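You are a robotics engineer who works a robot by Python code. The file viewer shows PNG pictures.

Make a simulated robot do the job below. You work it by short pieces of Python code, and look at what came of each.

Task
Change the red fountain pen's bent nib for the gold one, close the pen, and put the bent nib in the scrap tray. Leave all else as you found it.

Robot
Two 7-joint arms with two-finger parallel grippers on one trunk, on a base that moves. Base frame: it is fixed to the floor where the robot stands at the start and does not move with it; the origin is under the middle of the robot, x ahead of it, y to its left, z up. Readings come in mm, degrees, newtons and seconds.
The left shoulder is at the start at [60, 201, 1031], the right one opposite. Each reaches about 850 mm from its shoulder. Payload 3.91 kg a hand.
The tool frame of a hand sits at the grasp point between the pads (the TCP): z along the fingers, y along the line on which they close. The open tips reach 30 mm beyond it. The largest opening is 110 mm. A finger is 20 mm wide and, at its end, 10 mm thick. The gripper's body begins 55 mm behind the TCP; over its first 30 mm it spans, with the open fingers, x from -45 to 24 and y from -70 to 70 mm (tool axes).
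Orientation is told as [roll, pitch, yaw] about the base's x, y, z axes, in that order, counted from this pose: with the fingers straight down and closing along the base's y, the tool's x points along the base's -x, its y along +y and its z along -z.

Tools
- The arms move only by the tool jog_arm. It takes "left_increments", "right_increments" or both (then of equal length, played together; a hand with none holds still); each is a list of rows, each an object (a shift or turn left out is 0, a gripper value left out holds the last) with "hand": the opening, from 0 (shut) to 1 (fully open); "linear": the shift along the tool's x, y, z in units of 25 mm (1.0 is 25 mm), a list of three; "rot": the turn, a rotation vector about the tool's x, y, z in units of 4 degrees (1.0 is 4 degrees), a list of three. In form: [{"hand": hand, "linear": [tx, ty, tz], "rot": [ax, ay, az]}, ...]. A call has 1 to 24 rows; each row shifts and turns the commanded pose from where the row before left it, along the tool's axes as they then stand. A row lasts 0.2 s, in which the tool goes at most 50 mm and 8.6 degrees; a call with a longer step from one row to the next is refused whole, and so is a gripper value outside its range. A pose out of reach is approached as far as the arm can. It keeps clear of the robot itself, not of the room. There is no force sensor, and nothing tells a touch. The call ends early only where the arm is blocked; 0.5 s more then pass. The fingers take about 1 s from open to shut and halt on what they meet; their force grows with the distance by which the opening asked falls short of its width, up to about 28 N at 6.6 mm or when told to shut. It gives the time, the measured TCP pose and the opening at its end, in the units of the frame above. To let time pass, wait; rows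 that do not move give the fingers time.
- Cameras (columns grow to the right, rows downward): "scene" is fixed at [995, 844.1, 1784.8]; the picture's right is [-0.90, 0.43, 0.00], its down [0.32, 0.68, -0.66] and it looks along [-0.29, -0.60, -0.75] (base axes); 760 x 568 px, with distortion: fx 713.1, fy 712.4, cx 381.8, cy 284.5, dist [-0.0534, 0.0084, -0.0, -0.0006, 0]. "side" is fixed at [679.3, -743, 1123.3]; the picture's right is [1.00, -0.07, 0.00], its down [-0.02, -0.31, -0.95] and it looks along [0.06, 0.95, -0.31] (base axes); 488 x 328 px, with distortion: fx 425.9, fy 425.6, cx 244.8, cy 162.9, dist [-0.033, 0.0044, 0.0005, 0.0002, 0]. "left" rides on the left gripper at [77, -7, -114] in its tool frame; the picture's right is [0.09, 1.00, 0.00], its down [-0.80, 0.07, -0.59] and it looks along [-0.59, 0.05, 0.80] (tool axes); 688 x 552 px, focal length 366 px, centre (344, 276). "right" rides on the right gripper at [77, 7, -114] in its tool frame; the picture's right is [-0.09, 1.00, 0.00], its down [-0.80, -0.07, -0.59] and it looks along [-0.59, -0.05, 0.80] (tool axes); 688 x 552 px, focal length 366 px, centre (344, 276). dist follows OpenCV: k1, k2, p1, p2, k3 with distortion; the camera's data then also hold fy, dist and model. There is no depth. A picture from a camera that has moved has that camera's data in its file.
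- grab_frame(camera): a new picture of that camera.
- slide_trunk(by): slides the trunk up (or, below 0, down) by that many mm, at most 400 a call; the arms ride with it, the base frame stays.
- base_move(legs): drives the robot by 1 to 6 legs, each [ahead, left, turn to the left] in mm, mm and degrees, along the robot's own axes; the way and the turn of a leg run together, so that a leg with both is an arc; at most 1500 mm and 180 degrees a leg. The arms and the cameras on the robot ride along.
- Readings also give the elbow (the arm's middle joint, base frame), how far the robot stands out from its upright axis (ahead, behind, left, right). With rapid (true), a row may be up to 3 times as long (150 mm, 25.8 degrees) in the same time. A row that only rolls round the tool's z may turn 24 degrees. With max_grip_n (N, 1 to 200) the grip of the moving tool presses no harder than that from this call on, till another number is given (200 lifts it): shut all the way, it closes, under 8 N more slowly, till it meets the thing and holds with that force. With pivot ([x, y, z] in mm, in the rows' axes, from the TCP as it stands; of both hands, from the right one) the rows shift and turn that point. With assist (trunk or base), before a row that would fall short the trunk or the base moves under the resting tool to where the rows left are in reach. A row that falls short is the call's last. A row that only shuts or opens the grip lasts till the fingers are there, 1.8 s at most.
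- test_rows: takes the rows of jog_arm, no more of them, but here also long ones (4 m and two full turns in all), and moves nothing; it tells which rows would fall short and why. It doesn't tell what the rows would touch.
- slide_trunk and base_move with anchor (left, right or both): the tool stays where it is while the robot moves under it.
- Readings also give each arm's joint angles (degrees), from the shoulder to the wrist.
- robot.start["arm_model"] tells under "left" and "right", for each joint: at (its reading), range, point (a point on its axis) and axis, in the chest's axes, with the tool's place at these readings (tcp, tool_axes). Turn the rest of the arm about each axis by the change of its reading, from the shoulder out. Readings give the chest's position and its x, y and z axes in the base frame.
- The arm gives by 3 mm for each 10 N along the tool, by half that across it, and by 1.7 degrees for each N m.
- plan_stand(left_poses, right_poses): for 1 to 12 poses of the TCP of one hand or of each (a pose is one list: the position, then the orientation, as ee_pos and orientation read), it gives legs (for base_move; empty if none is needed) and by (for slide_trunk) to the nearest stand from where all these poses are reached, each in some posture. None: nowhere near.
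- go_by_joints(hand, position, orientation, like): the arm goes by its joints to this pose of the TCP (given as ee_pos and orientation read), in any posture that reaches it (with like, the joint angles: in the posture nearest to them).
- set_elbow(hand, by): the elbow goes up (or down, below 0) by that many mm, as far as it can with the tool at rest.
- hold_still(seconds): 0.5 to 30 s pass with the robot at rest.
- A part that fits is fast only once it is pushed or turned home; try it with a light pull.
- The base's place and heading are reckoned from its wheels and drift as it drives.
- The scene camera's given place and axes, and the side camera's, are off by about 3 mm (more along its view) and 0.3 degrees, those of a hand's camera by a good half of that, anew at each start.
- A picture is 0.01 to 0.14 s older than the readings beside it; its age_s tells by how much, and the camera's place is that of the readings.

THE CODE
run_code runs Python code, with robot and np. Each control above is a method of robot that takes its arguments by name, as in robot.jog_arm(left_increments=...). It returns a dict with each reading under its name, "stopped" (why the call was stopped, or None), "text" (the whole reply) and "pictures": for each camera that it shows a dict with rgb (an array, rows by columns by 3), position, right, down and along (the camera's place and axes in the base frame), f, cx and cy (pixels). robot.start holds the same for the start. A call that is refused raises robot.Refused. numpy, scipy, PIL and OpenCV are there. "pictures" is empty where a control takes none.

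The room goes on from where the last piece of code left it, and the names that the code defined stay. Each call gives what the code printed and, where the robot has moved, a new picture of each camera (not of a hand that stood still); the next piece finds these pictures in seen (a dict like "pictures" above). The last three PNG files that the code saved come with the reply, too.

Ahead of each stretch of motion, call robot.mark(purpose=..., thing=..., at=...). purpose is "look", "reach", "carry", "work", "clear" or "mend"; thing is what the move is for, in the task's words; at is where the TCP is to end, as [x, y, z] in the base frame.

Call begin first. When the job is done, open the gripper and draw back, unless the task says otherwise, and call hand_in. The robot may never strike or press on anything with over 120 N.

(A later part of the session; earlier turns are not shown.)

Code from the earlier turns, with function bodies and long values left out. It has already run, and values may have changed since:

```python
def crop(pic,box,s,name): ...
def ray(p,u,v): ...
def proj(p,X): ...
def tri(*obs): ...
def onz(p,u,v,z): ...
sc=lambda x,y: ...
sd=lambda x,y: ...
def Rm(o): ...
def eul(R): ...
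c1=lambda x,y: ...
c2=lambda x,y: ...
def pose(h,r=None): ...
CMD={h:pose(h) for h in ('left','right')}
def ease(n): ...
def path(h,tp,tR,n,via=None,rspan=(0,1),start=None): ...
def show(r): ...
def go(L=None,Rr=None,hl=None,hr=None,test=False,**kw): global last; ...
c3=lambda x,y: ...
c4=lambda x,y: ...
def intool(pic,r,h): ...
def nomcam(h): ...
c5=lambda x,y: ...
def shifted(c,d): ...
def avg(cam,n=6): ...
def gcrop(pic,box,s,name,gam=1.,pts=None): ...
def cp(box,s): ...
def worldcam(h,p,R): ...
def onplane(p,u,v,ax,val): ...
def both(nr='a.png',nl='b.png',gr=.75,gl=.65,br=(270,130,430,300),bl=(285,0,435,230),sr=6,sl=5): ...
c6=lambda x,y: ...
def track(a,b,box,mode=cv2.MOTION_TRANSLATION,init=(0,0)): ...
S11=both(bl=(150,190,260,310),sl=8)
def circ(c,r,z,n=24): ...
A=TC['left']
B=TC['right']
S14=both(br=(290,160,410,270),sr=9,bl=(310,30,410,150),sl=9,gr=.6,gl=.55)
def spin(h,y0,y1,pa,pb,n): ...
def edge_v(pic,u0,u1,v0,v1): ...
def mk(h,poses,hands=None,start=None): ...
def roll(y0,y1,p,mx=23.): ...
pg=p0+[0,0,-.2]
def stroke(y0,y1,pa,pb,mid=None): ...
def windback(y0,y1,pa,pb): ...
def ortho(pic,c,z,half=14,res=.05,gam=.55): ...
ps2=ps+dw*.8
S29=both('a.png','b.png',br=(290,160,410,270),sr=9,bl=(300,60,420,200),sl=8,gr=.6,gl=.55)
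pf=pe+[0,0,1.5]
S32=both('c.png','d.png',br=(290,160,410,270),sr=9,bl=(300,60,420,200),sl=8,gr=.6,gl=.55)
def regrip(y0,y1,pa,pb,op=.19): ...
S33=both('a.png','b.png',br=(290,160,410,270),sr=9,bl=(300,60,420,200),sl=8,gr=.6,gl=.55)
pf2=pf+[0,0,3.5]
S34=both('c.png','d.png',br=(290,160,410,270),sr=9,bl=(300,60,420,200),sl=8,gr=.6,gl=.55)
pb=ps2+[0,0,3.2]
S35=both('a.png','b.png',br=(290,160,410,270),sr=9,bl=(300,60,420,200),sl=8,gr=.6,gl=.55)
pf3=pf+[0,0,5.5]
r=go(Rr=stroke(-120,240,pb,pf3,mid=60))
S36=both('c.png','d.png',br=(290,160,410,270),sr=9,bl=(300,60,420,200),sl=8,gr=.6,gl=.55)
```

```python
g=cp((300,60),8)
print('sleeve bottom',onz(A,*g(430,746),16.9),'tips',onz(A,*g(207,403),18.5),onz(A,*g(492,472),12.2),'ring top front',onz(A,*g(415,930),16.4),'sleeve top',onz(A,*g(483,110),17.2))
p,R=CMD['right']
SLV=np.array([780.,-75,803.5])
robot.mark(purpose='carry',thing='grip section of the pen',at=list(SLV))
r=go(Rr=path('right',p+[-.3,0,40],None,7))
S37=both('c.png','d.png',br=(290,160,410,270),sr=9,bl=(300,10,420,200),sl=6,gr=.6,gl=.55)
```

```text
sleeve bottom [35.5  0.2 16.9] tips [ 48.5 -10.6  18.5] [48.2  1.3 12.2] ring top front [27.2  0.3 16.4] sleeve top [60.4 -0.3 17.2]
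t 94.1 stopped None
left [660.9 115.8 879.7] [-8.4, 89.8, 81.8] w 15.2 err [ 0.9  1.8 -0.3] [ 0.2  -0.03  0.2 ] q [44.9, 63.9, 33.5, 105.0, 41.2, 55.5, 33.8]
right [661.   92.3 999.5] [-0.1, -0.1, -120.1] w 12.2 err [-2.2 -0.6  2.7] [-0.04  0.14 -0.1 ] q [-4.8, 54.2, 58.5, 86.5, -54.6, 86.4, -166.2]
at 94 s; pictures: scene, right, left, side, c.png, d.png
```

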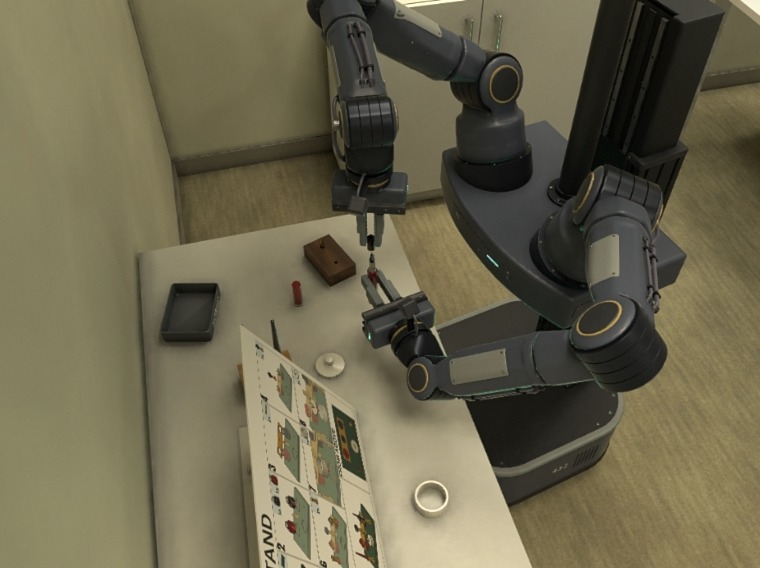

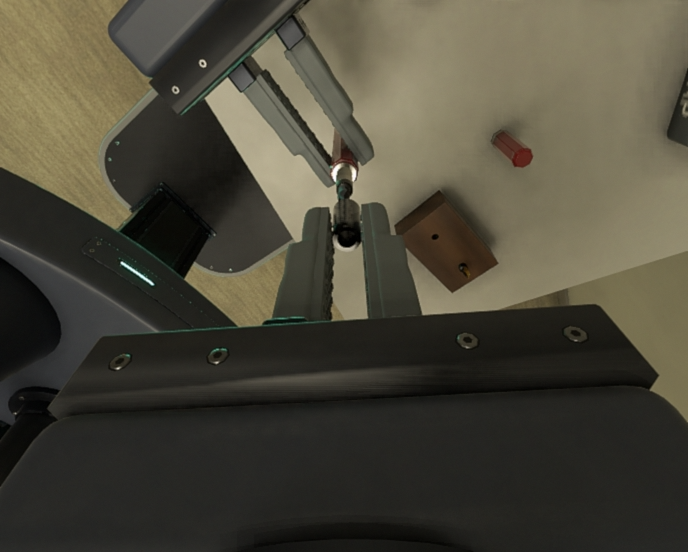

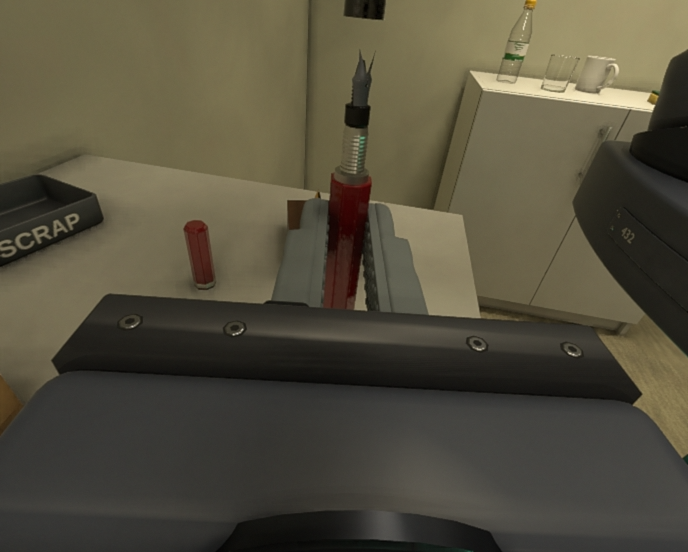

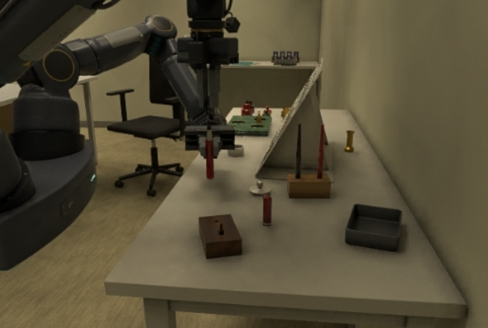

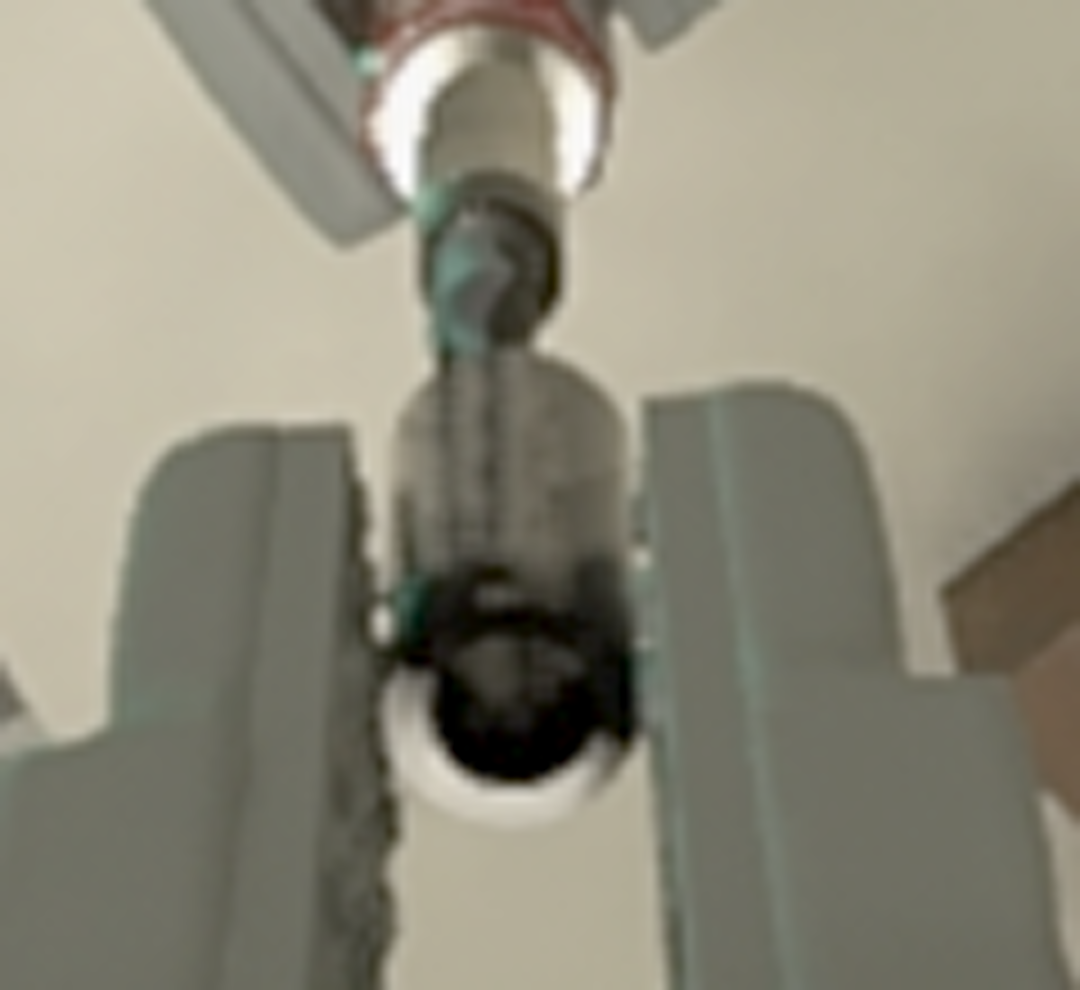

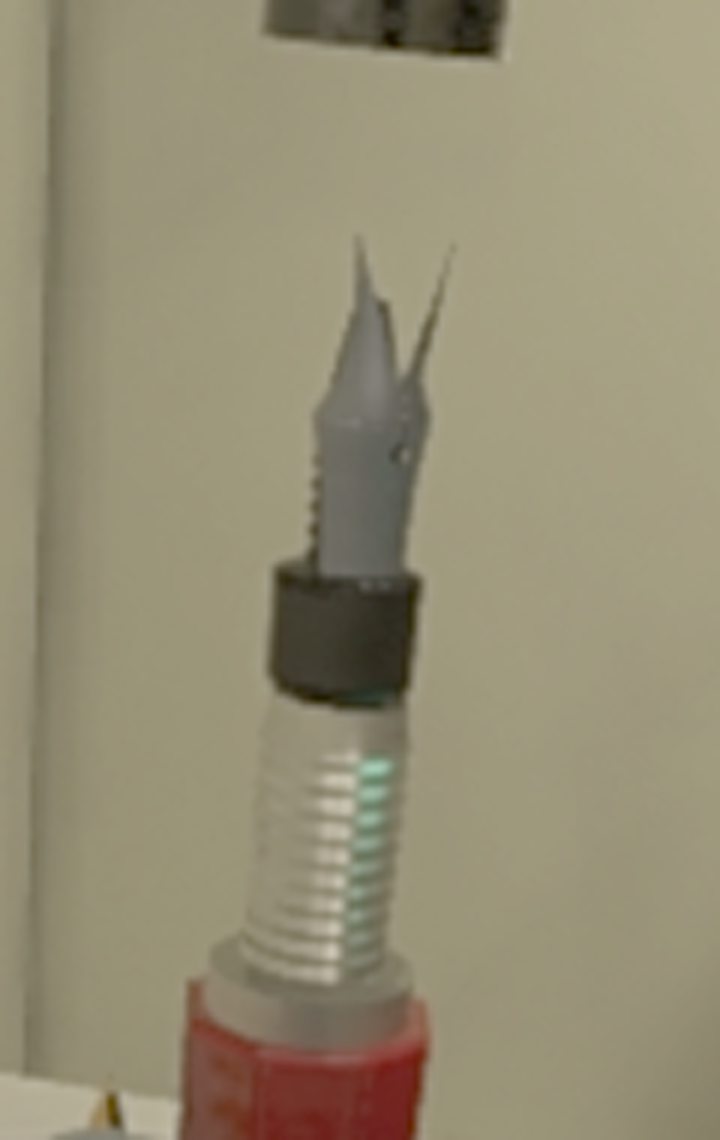

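```python
def pathy(tp,y0,y1,n,via=None,start=None):
    ps=path('right',tp,None,n,via=via,start=start)
    w=np.ones(n);w[0]=w[-1]=.6
    s=np.cumsum(w)/w.sum()
    assert abs(y1-y0)*max(w)/w.sum()<8.6,abs(y1-y0)/w.sum()
    return [(ps[i][0],Rm([0,0,y0+(y1-y0)*s[i]])) for i in range(n)]
b=pathy(SLV+[0,0,9],240,120,15,via=[[695,50,998],[755,-40,955],[780,-75,865]])
b+=path('right',SLV+[0,0,-.5],None,3,start=b[-1])
go(Rr=b,test=True)
robot.mark(purpose='carry',thing='grip section of the pen',at=list(SLV))
r=go(Rr=b)
S38=both('c.png','d.png',br=(290,160,410,270),sr=9,bl=(160,180,280,300),sl=8,gr=.6,gl=.55)
print(S38['right']['position'],S11['right']['position'])
```

```text
right_increments max step 28.0 8.5
every row is in reach
t 98.3 stopped None
left [660.9 115.5 879.7] [-7.2, 89.8, 83.0] w 15.2 err [ 0.9  1.5 -0.3] [ 0.2  -0.02  0.2 ] q [45.0, 64.0, 33.5, 105.0, 41.2, 55.5, 33.8]
right [778.  -76.2 803. ] [-0.1, 0.0, 120.1] w 12.2 err [-2.  -1.2  0. ] [ 0.05 -0.09  0.1 ] q [10.0, 60.2, 29.7, 83.7, -56.5, 58.7, -74.6]
[ 812.2 -145.4  917.8] [691.8  -3.6 927.7]
at 98 s; pictures: scene, right, side, c.png, d.png
```

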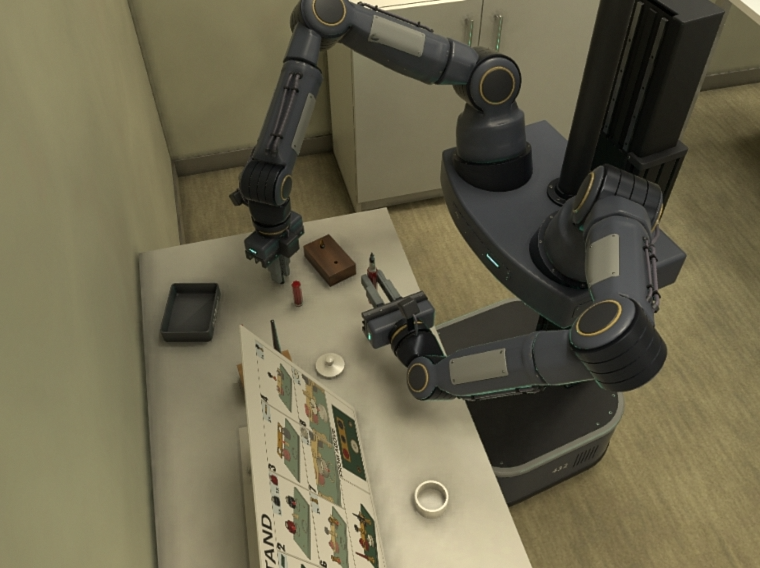

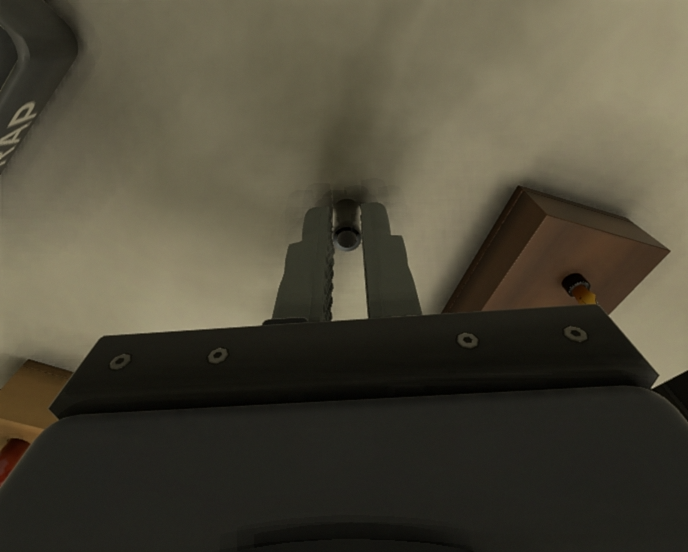

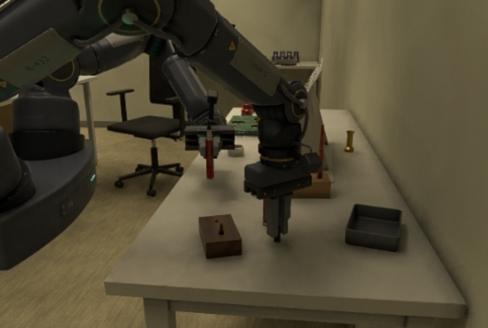

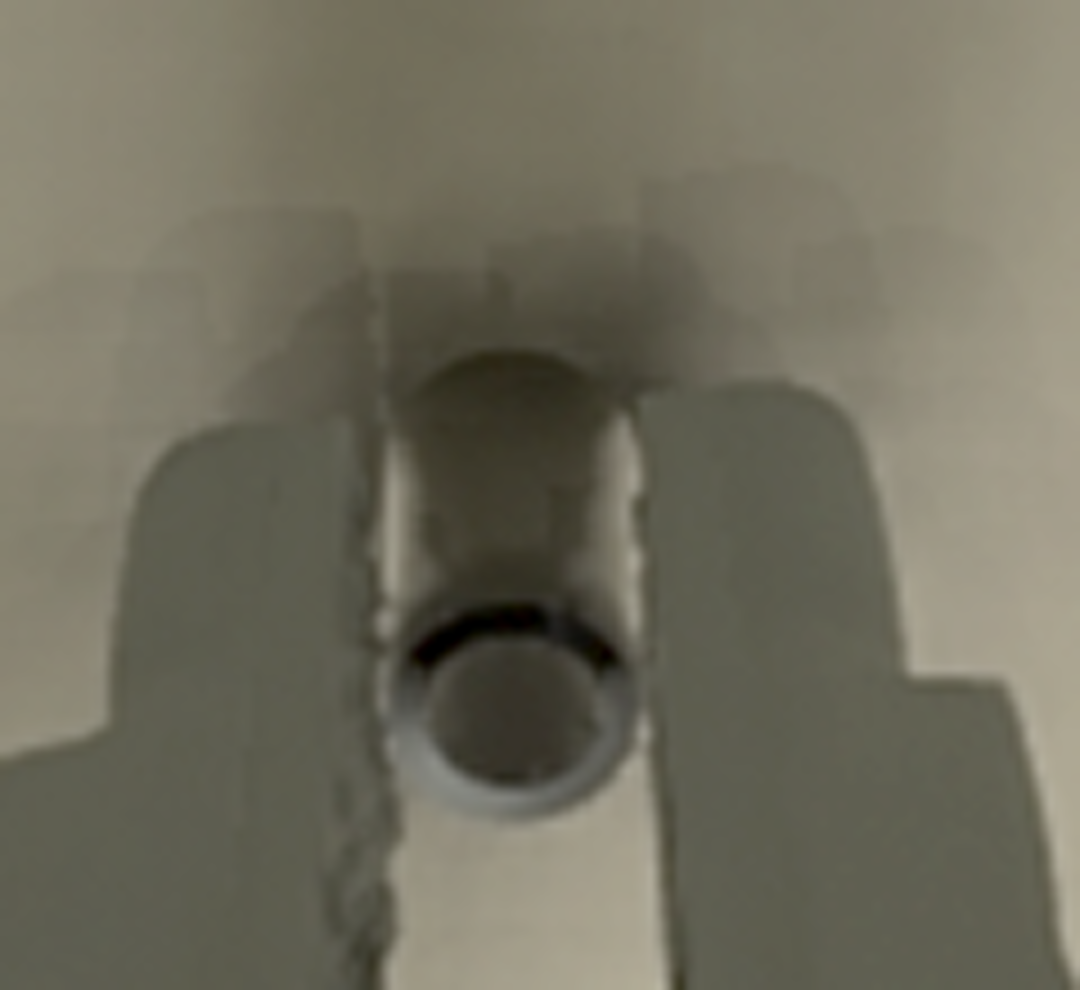

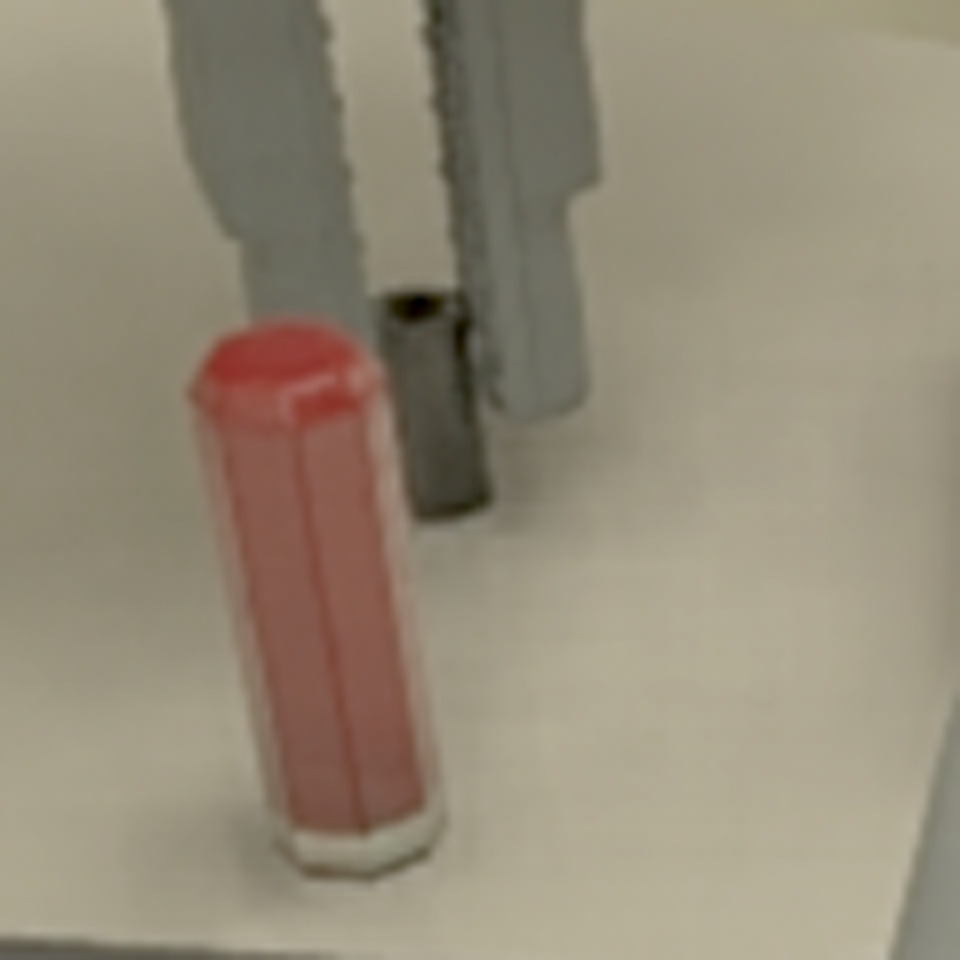

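```python
p,R=CMD['right']
robot.mark(purpose='clear',thing='grip section of the pen',at=list(p+[0,0,50]))
r=go(Rr=[(p+[0,0,-.4],R)]*2,hr=[0,.22])
SLVSET=CMD['right']
S39=both('c.png','d.png',br=(290,160,410,270),sr=9,bl=(160,180,280,300),sl=8,gr=.6,gl=.55)
L=avg('left',10);gcrop(L,(325,85,385,185),12,'a.png',.6)
g=cp((300,10),6)
for nm,q in dict(ctL=(275,566),ctR=(422,578),cbL=(268,678),cbR=(410,692),stubL=(262,745),stubR=(406,760),stub0L=(243,945),stub0R=(388,960)).items(): print(nm,onz(A,*g(*q),23))
```

```text
t 99.2 stopped None
left [660.9 115.5 879.7] [-7.1, 89.8, 83.1] w 15.2 err [ 0.9  1.5 -0.3] [ 0.2  -0.02  0.2 ] q [44.9, 64.0, 33.5, 105.0, 41.2, 55.5, 33.8]
right [778.4 -75.7 803.7] [0.0, 0.0, 120.1] w 24.2 err [-1.6 -0.7  1.1] [0.  0.  0.1] q [9.9, 60.3, 29.8, 83.6, -56.4, 58.8, -74.6]
ctL [50.  -3.9 23. ]
ctR [50.1  4.6 23. ]
cbL [43.9 -3.8 23. ]
cbR [43.9  4.7 23. ]
stubL [40.1 -3.8 23. ]
stubR [40.   4.9 23. ]
stub0L [27.8 -4.  23. ]
stub0R [27.6  5.3 23. ]
at 99 s; pictures: scene, right, side, c.png, d.png, a.png
```

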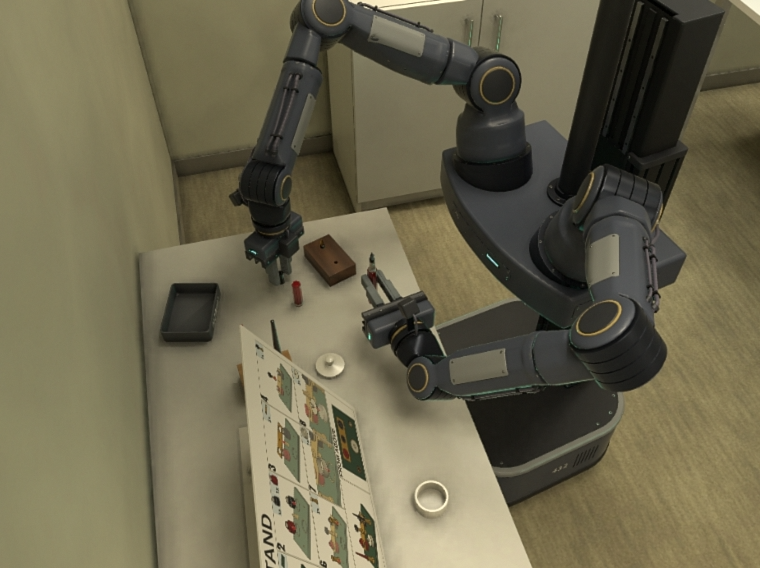

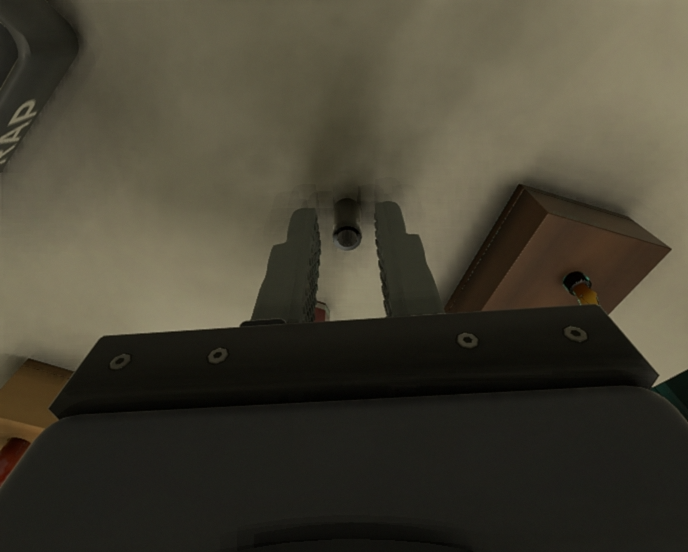

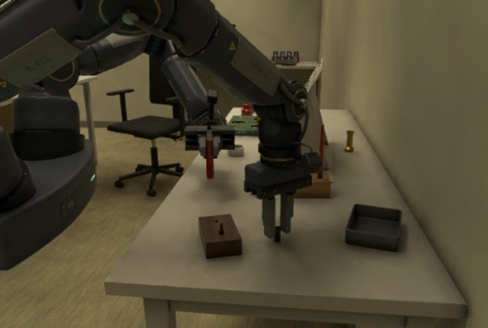

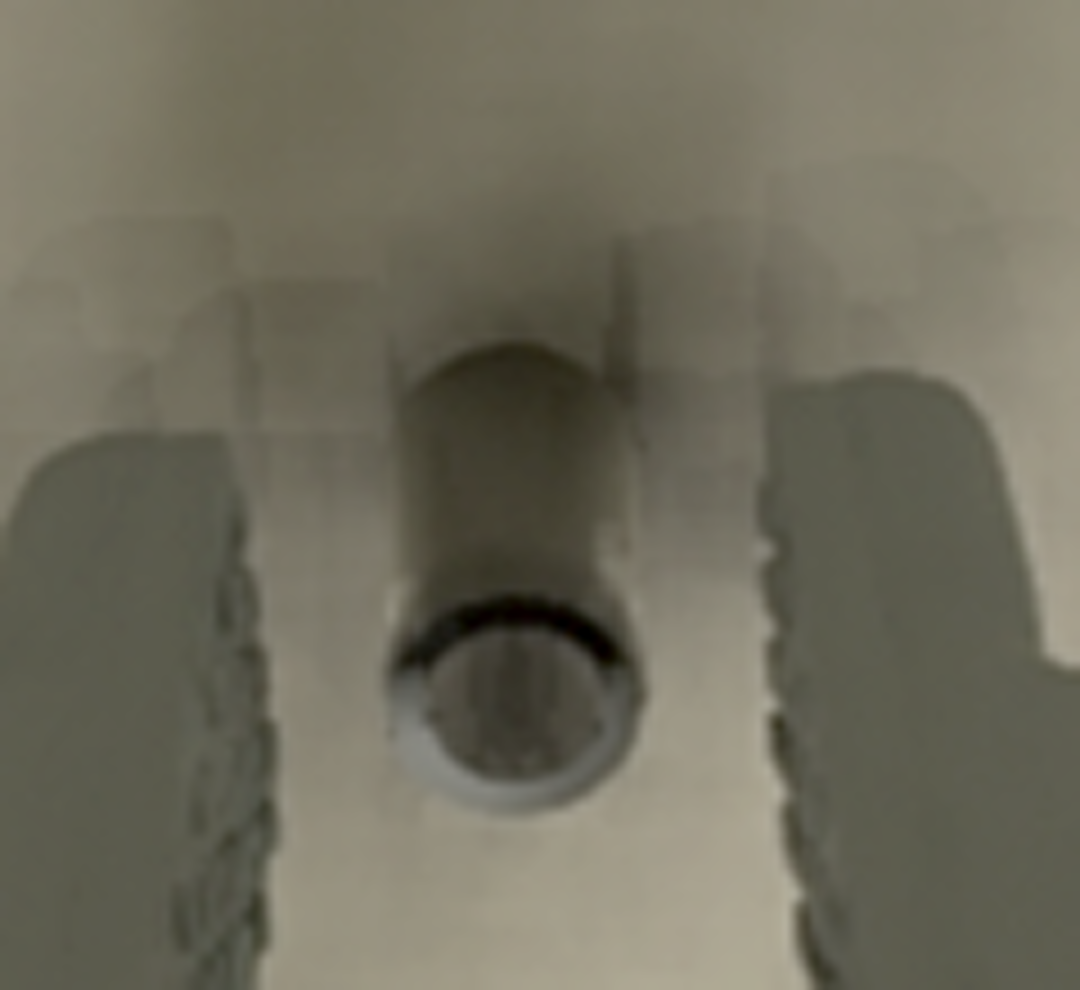

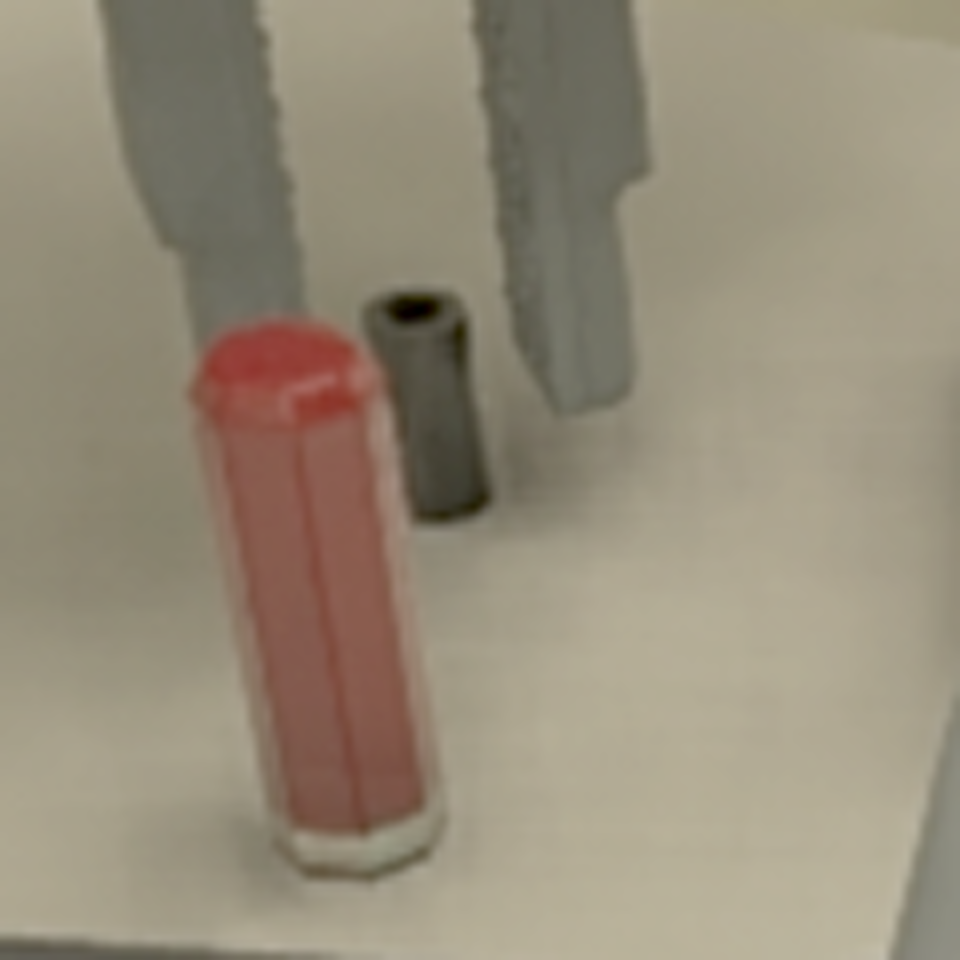

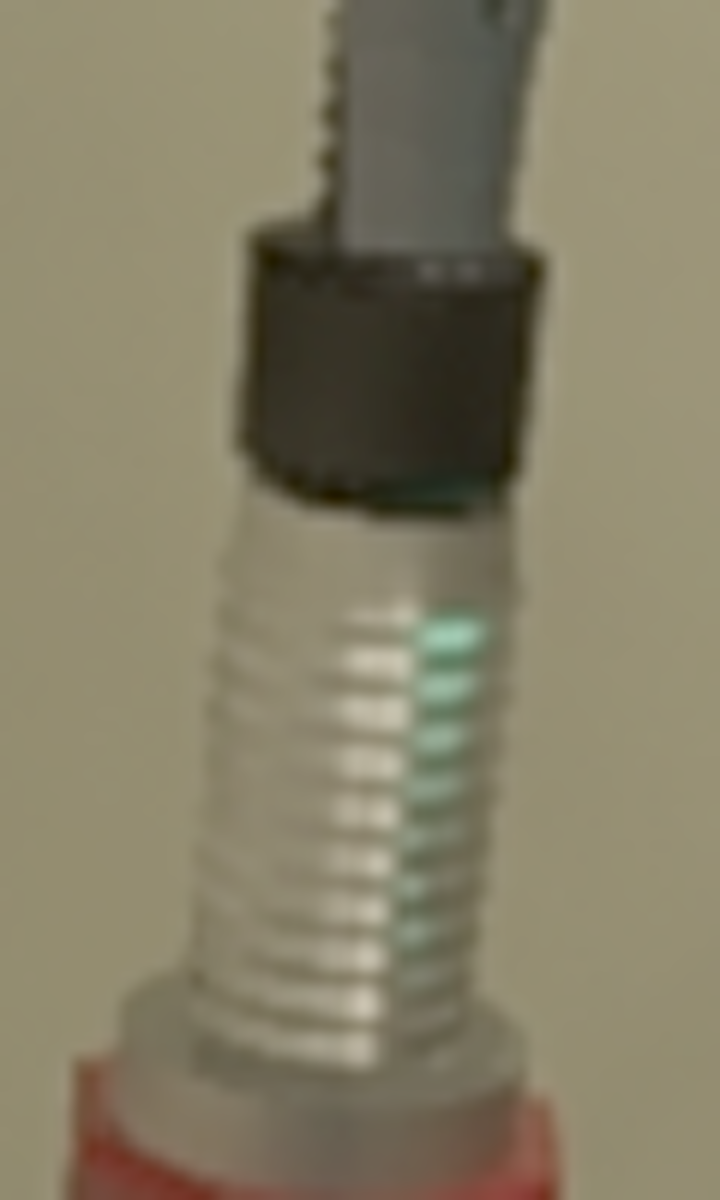

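```python
pc=np.array([pg[0],pg[1],955.0])
robot.mark(purpose='reach',thing='bent nib',at=list(pc))
up=path('right',CMD['right'][0]+[0,0,22],None,2)
b=up+pathy([pc[0],pc[1],985],120,0,15,via=[[779,-73,875],[750,-30,955],[695,52,995]],start=up[-1])
b+=path('right',pc,None,4,start=b[-1])
r=go(Rr=b,hr=[.22]*17+[.2,.18,.17,.17])
S40=both('c.png','d.png',br=(290,160,410,270),sr=9,bl=(300,60,420,200),sl=8,gr=.6,gl=.55)
```

```text
t 104.1 stopped None
left [660.9 116.  879.6] [-8.2, 89.8, 82.0] w 15.2 err [ 0.9  2.  -0.4] [ 0.2  -0.03  0.2 ] q [44.9, 64.1, 33.5, 104.9, 41.2, 55.5, 33.8]
right [663.6  91.9 955.5] [-0.2, -0.1, 0.1] w 18.6 err [ 0.1 -1.   0.5] [-0.2 -0.1  0.1] q [-28.1, 43.6, 14.7, 90.1, -28.6, 64.0, 56.5]
at 104 s; pictures: scene, right, side, c.png, d.png
```

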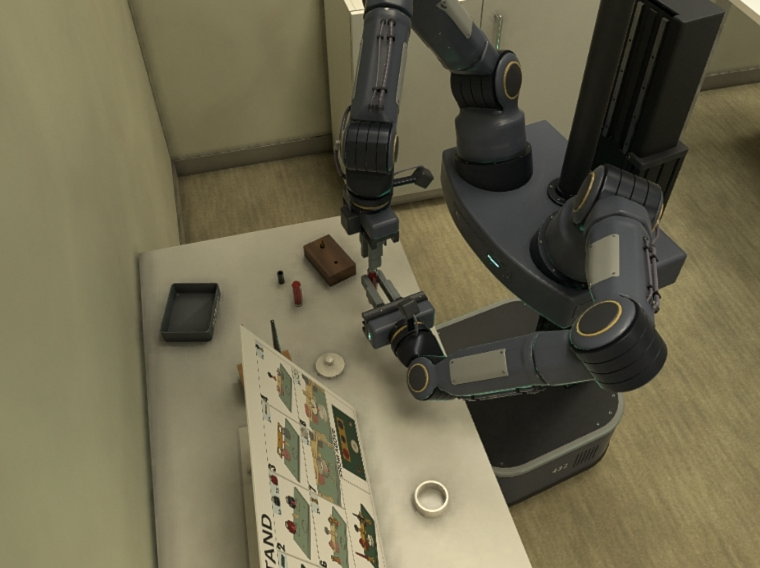

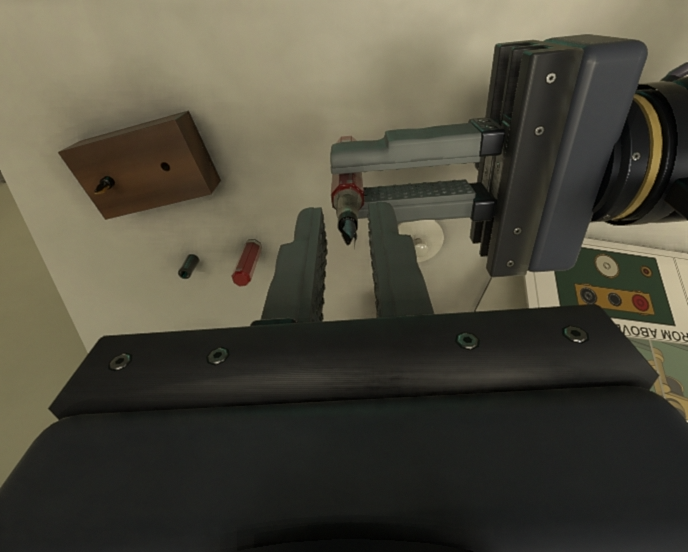

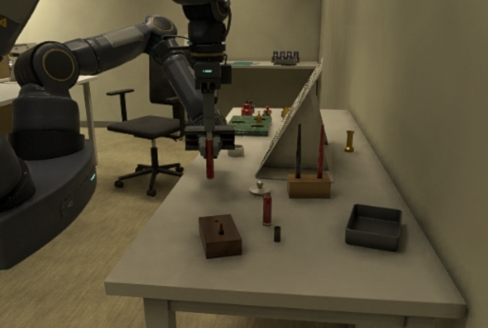

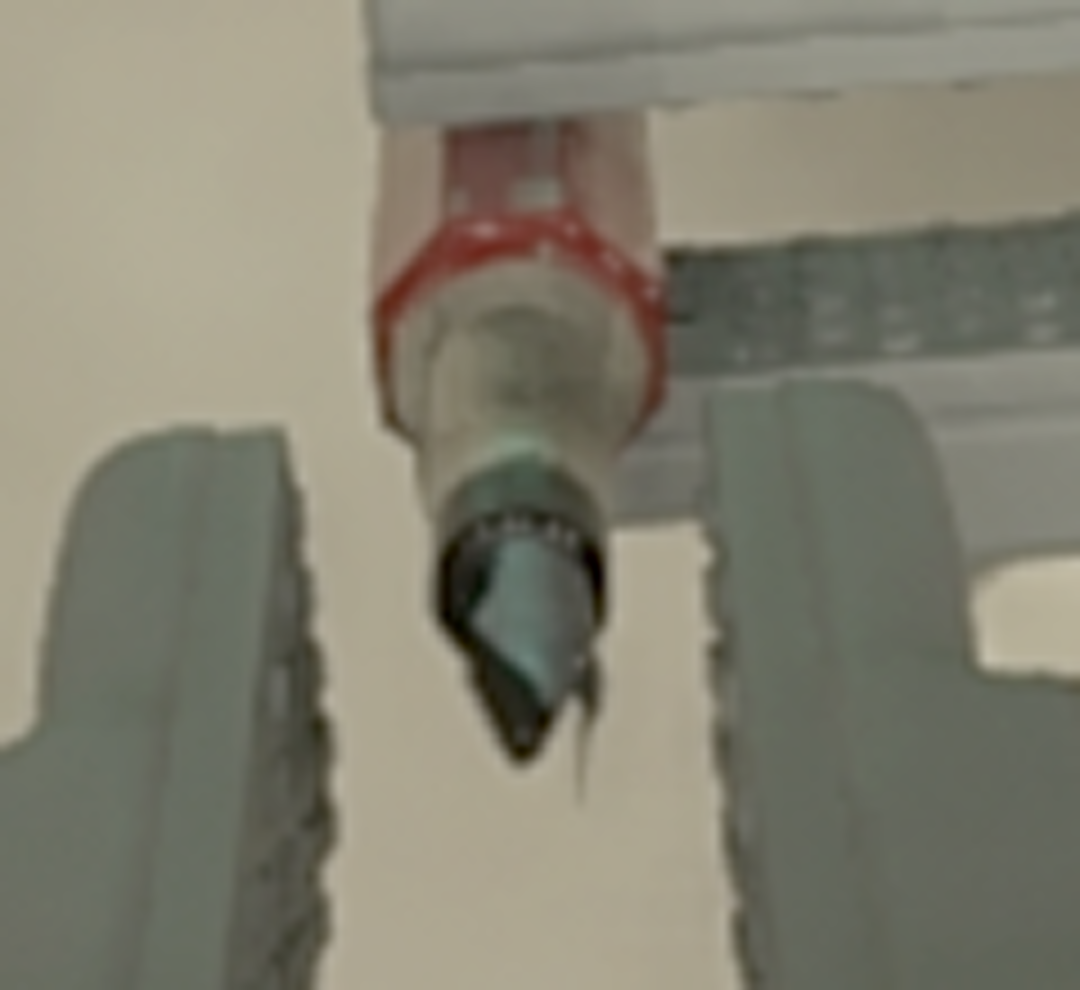

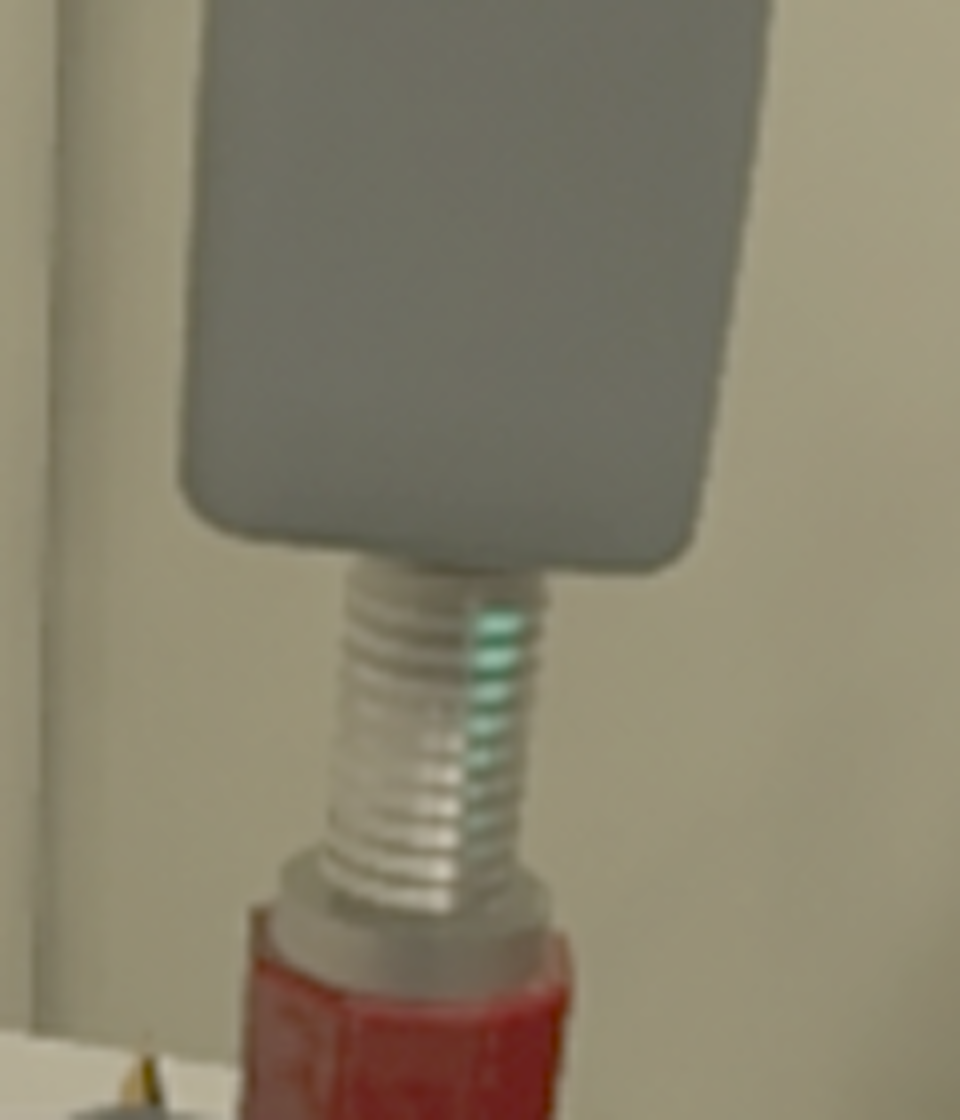

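```python
f=cp((290,160),9);g=cp((300,60),8)
print([ (k,onz(A,310+480/9-.5,30+620/9-.5,23-2.65-k)[0]) for k in (2,4,6,8)])
print([ (k,onz(A,*g(440,561),23-9.3-k)[0]) for k in (2,4,6,8)])
fl,fr=onz(A,*g(181,470),23-9.3-5),onz(A,*g(698,510),23-9.3-5);print('finger',fl,fr)
c=(onz(B,*f(433,595),25.3)+onz(B,*f(607,583),25.3))/2;print('collar',c)
dx=(fl[1]+fr[1])/2-.45;dy=c[1]-1.0;print(dx,dy)
assert abs(dx)<2 and abs(dy)<2
pc2=pc+[dx*.8,dy*.8,0]
r=go(Rr=[(pc2,Rm([0,0,0]))]*2,hr=[.15,0.])
S41=both('a.png','b.png',br=(290,160,410,270),sr=9,bl=(300,60,420,200),sl=8,gr=.6,gl=.55)
print('load',track(S14['left'],S41['left'],(180,214,220,292)))
assert 7.5<r['right_gripper_width']<9.5
robot.mark(purpose='work',thing='bent nib',at=list(pc2+[0,0,10]))
r=go(Rr=path('right',pc2+[0,0,10],None,4))
S42=both('c.png','d.png',br=(290,160,410,270),sr=9,bl=(300,60,420,200),sl=8,gr=.6,gl=.55)
print('load',track(S14['left'],S42['left'],(180,214,220,292)))
```

```text
[(2, np.float64(53.1)), (4, np.float64(53.5)), (6, np.float64(53.8)), (8, np.float64(54.2))]
[(2, np.float64(44.7)), (4, np.float64(45.3)), (6, np.float64(45.8)), (8, np.float64(46.3))]
finger [ 48.  -11.2   8.7] [48.4  9.4  8.7]
collar [ 1.75  1.55 25.3 ]
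-1.3499999999999994 0.55
t 105.0 stopped None
left [661.  116.  879.7] [-2.8, 89.8, 87.4] w 15.2 err [ 1.   2.  -0.3] [ 0.2  -0.01  0.2 ] q [44.9, 64.1, 33.5, 104.9, 41.2, 55.5, 33.8]
right [660.3  92.5 955.8] [0.2, -0.2, 0.1] w 7.8 err [-2.1 -0.8  0.8] [ 0.2 -0.2  0.1] q [-28.1, 43.3, 14.7, 90.7, -28.6, 63.4, 56.6]
load [ 0.11 -0.48  0.61]
t 106.1 stopped None
left [660.9 114.8 880.7] [-71.6, 89.9, 18.6] w 15.2 err [0.9 0.8 0.7] [ 0.03 -0.09  0.2 ] q [45.0, 64.0, 33.5, 104.9, 41.2, 55.7, 33.8]
right [660.6  93.2 964.7] [-0.2, 0.0, 0.1] w 7.8 err [-1.8 -0.1 -0.3] [-0.2 -0.   0.1] q [-27.6, 43.0, 16.2, 89.7, -29.0, 65.5, 57.0]
load [0.37 0.65 0.61]
at 106 s; pictures: scene, right, left, side, b.png, c.png, d.png
```

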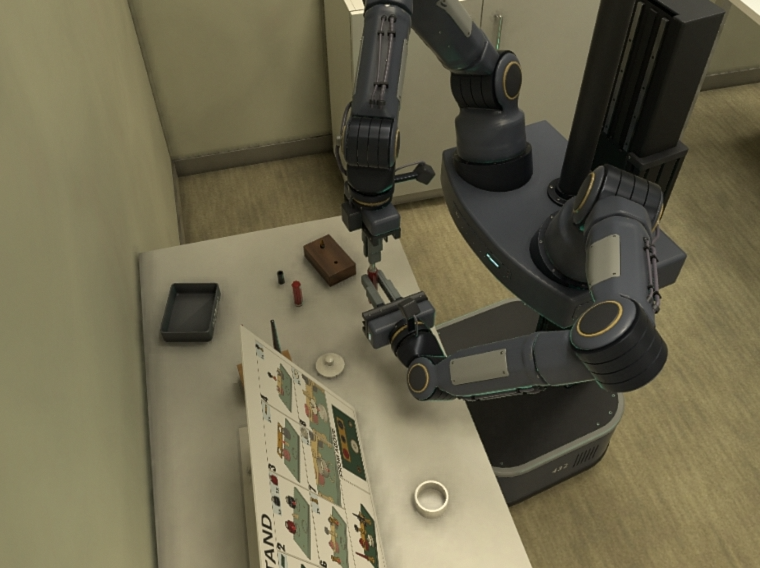

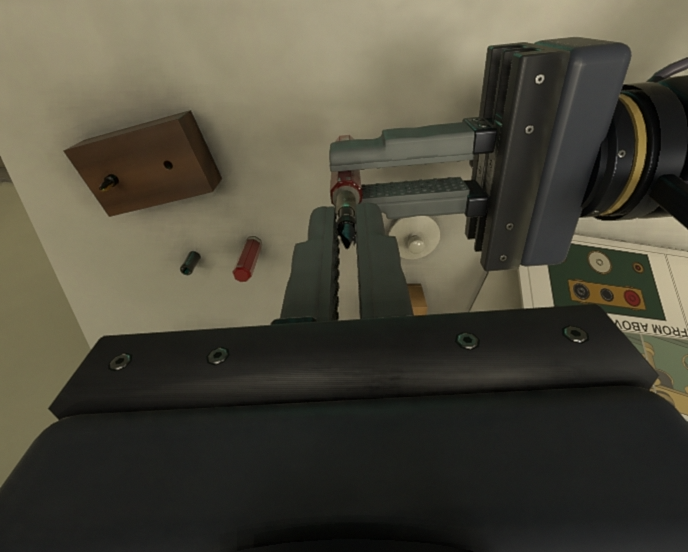

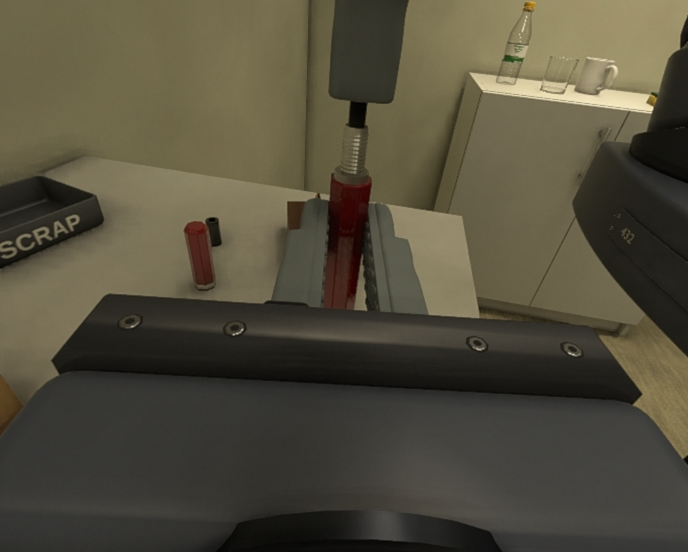

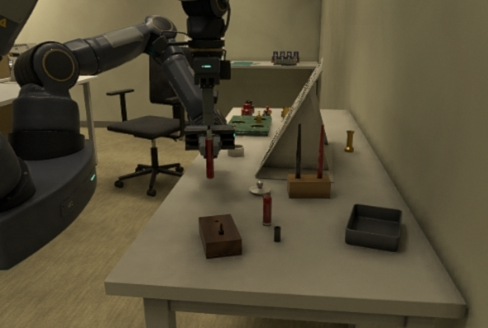

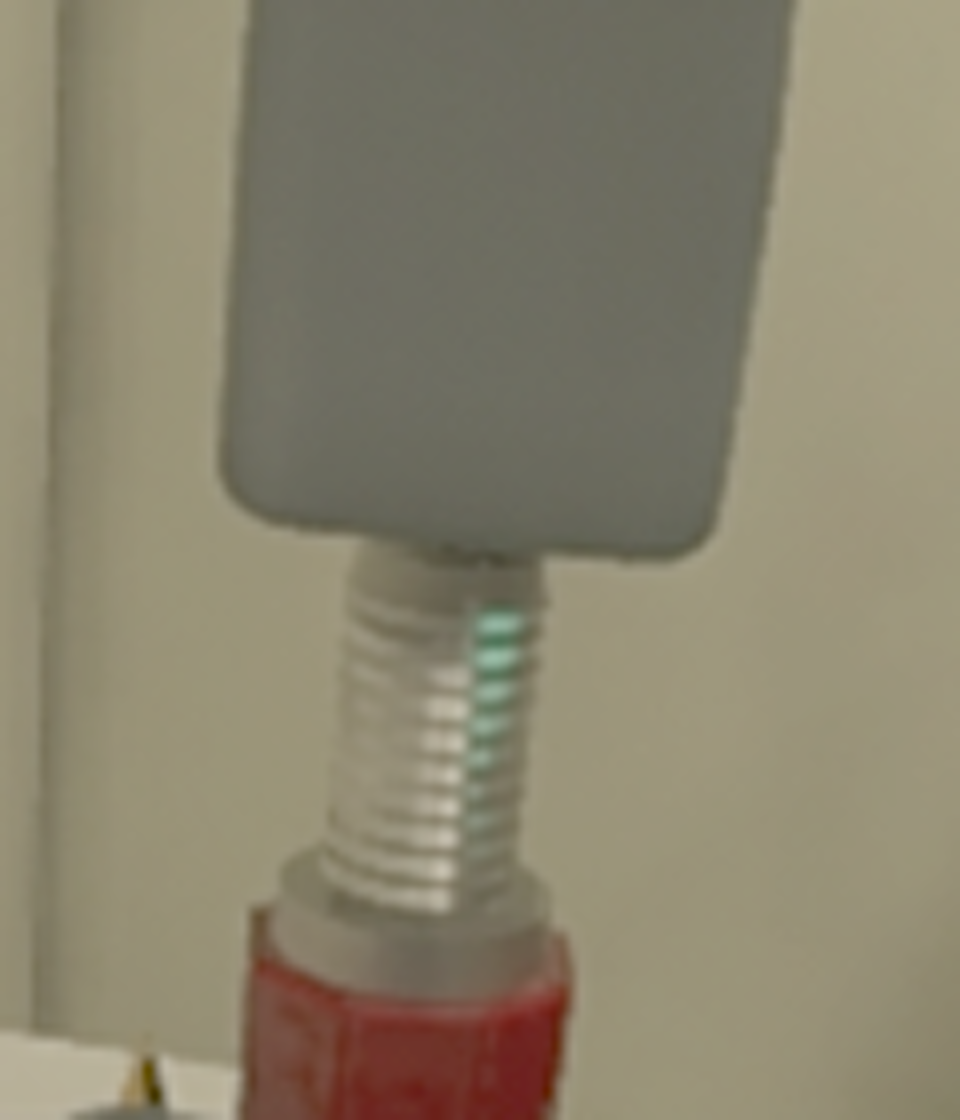

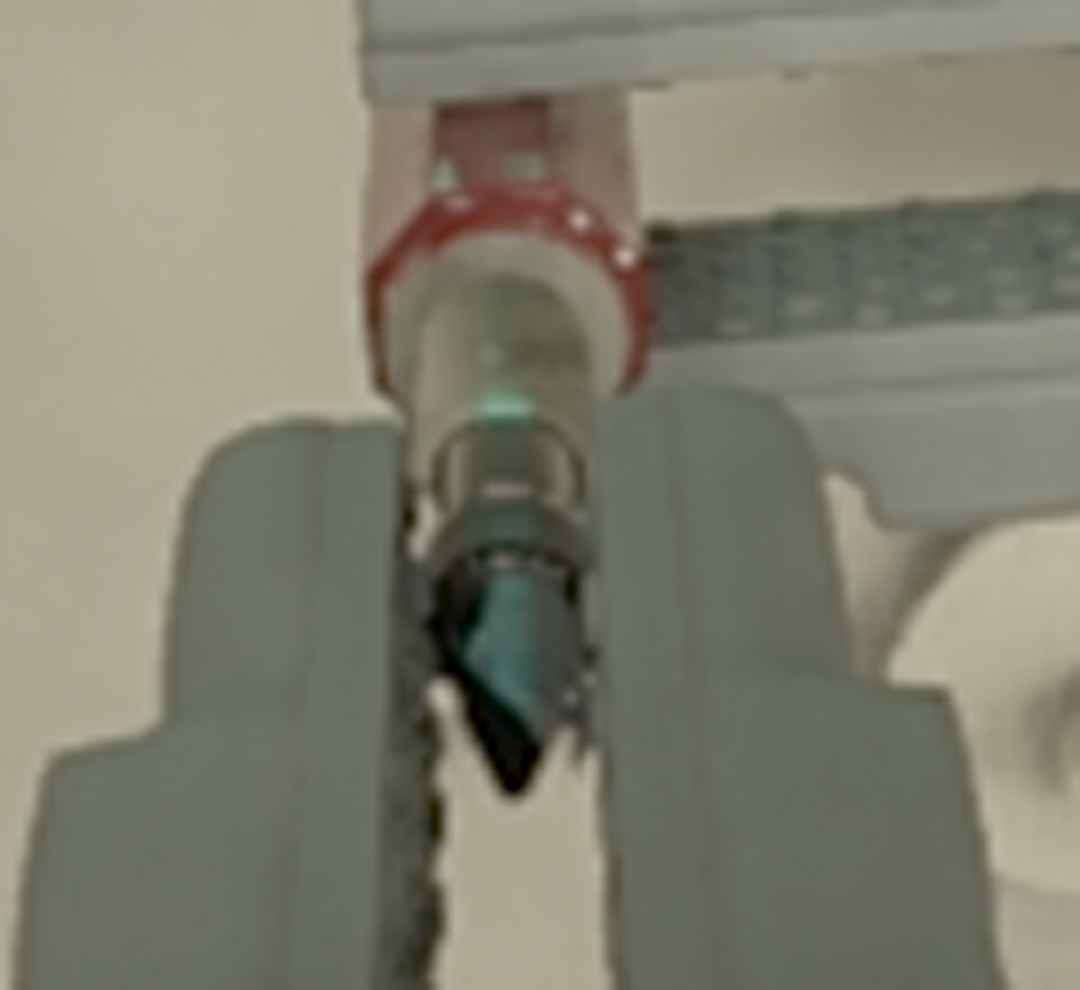

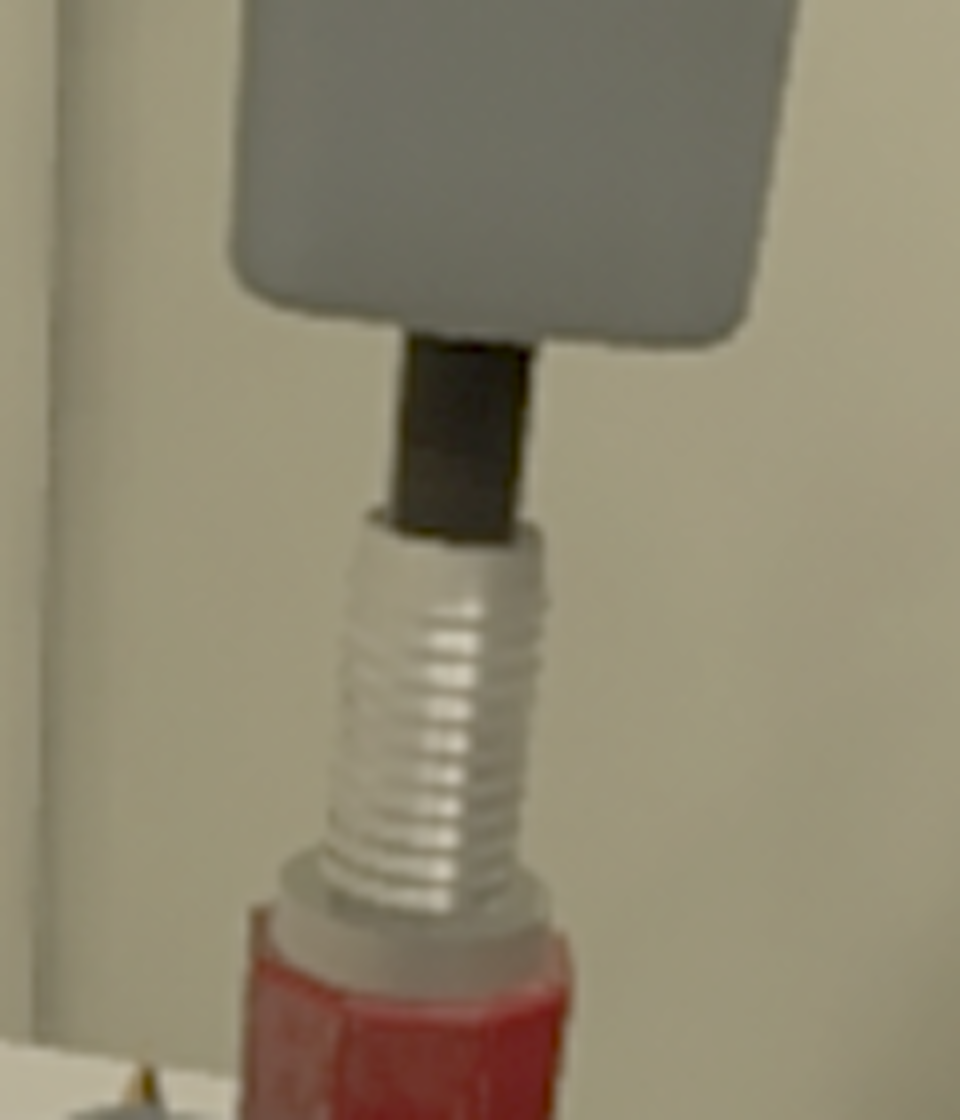

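```python
robot.mark(purpose='work',thing='bent nib',at=list(pc2+[0,0,24]))
r=go(Rr=path('right',pc2+[0,0,24],None,4))
S43=both('c.png','d.png',br=(290,160,410,270),sr=9,bl=(300,30,420,170),sl=8,gr=.6,gl=.55)
```

```text
t 107.2 stopped None
left [660.2 114.2 880.7] [-9.1, 89.8, 81.0] w 15.2 err [0.2 0.2 0.7] [ 0.2  -0.03  0.1 ] q [44.9, 64.0, 33.5, 105.0, 41.2, 55.5, 33.8]
right [661.4  92.7 979.8] [0.0, 0.0, 0.2] w 7.8 err [-1.  -0.6  0.8] [0.  0.  0.2] q [-27.9, 41.9, 16.6, 88.3, -28.2, 67.7, 56.3]
at 107 s; pictures: scene, right, left, side, c.png, d.png
```

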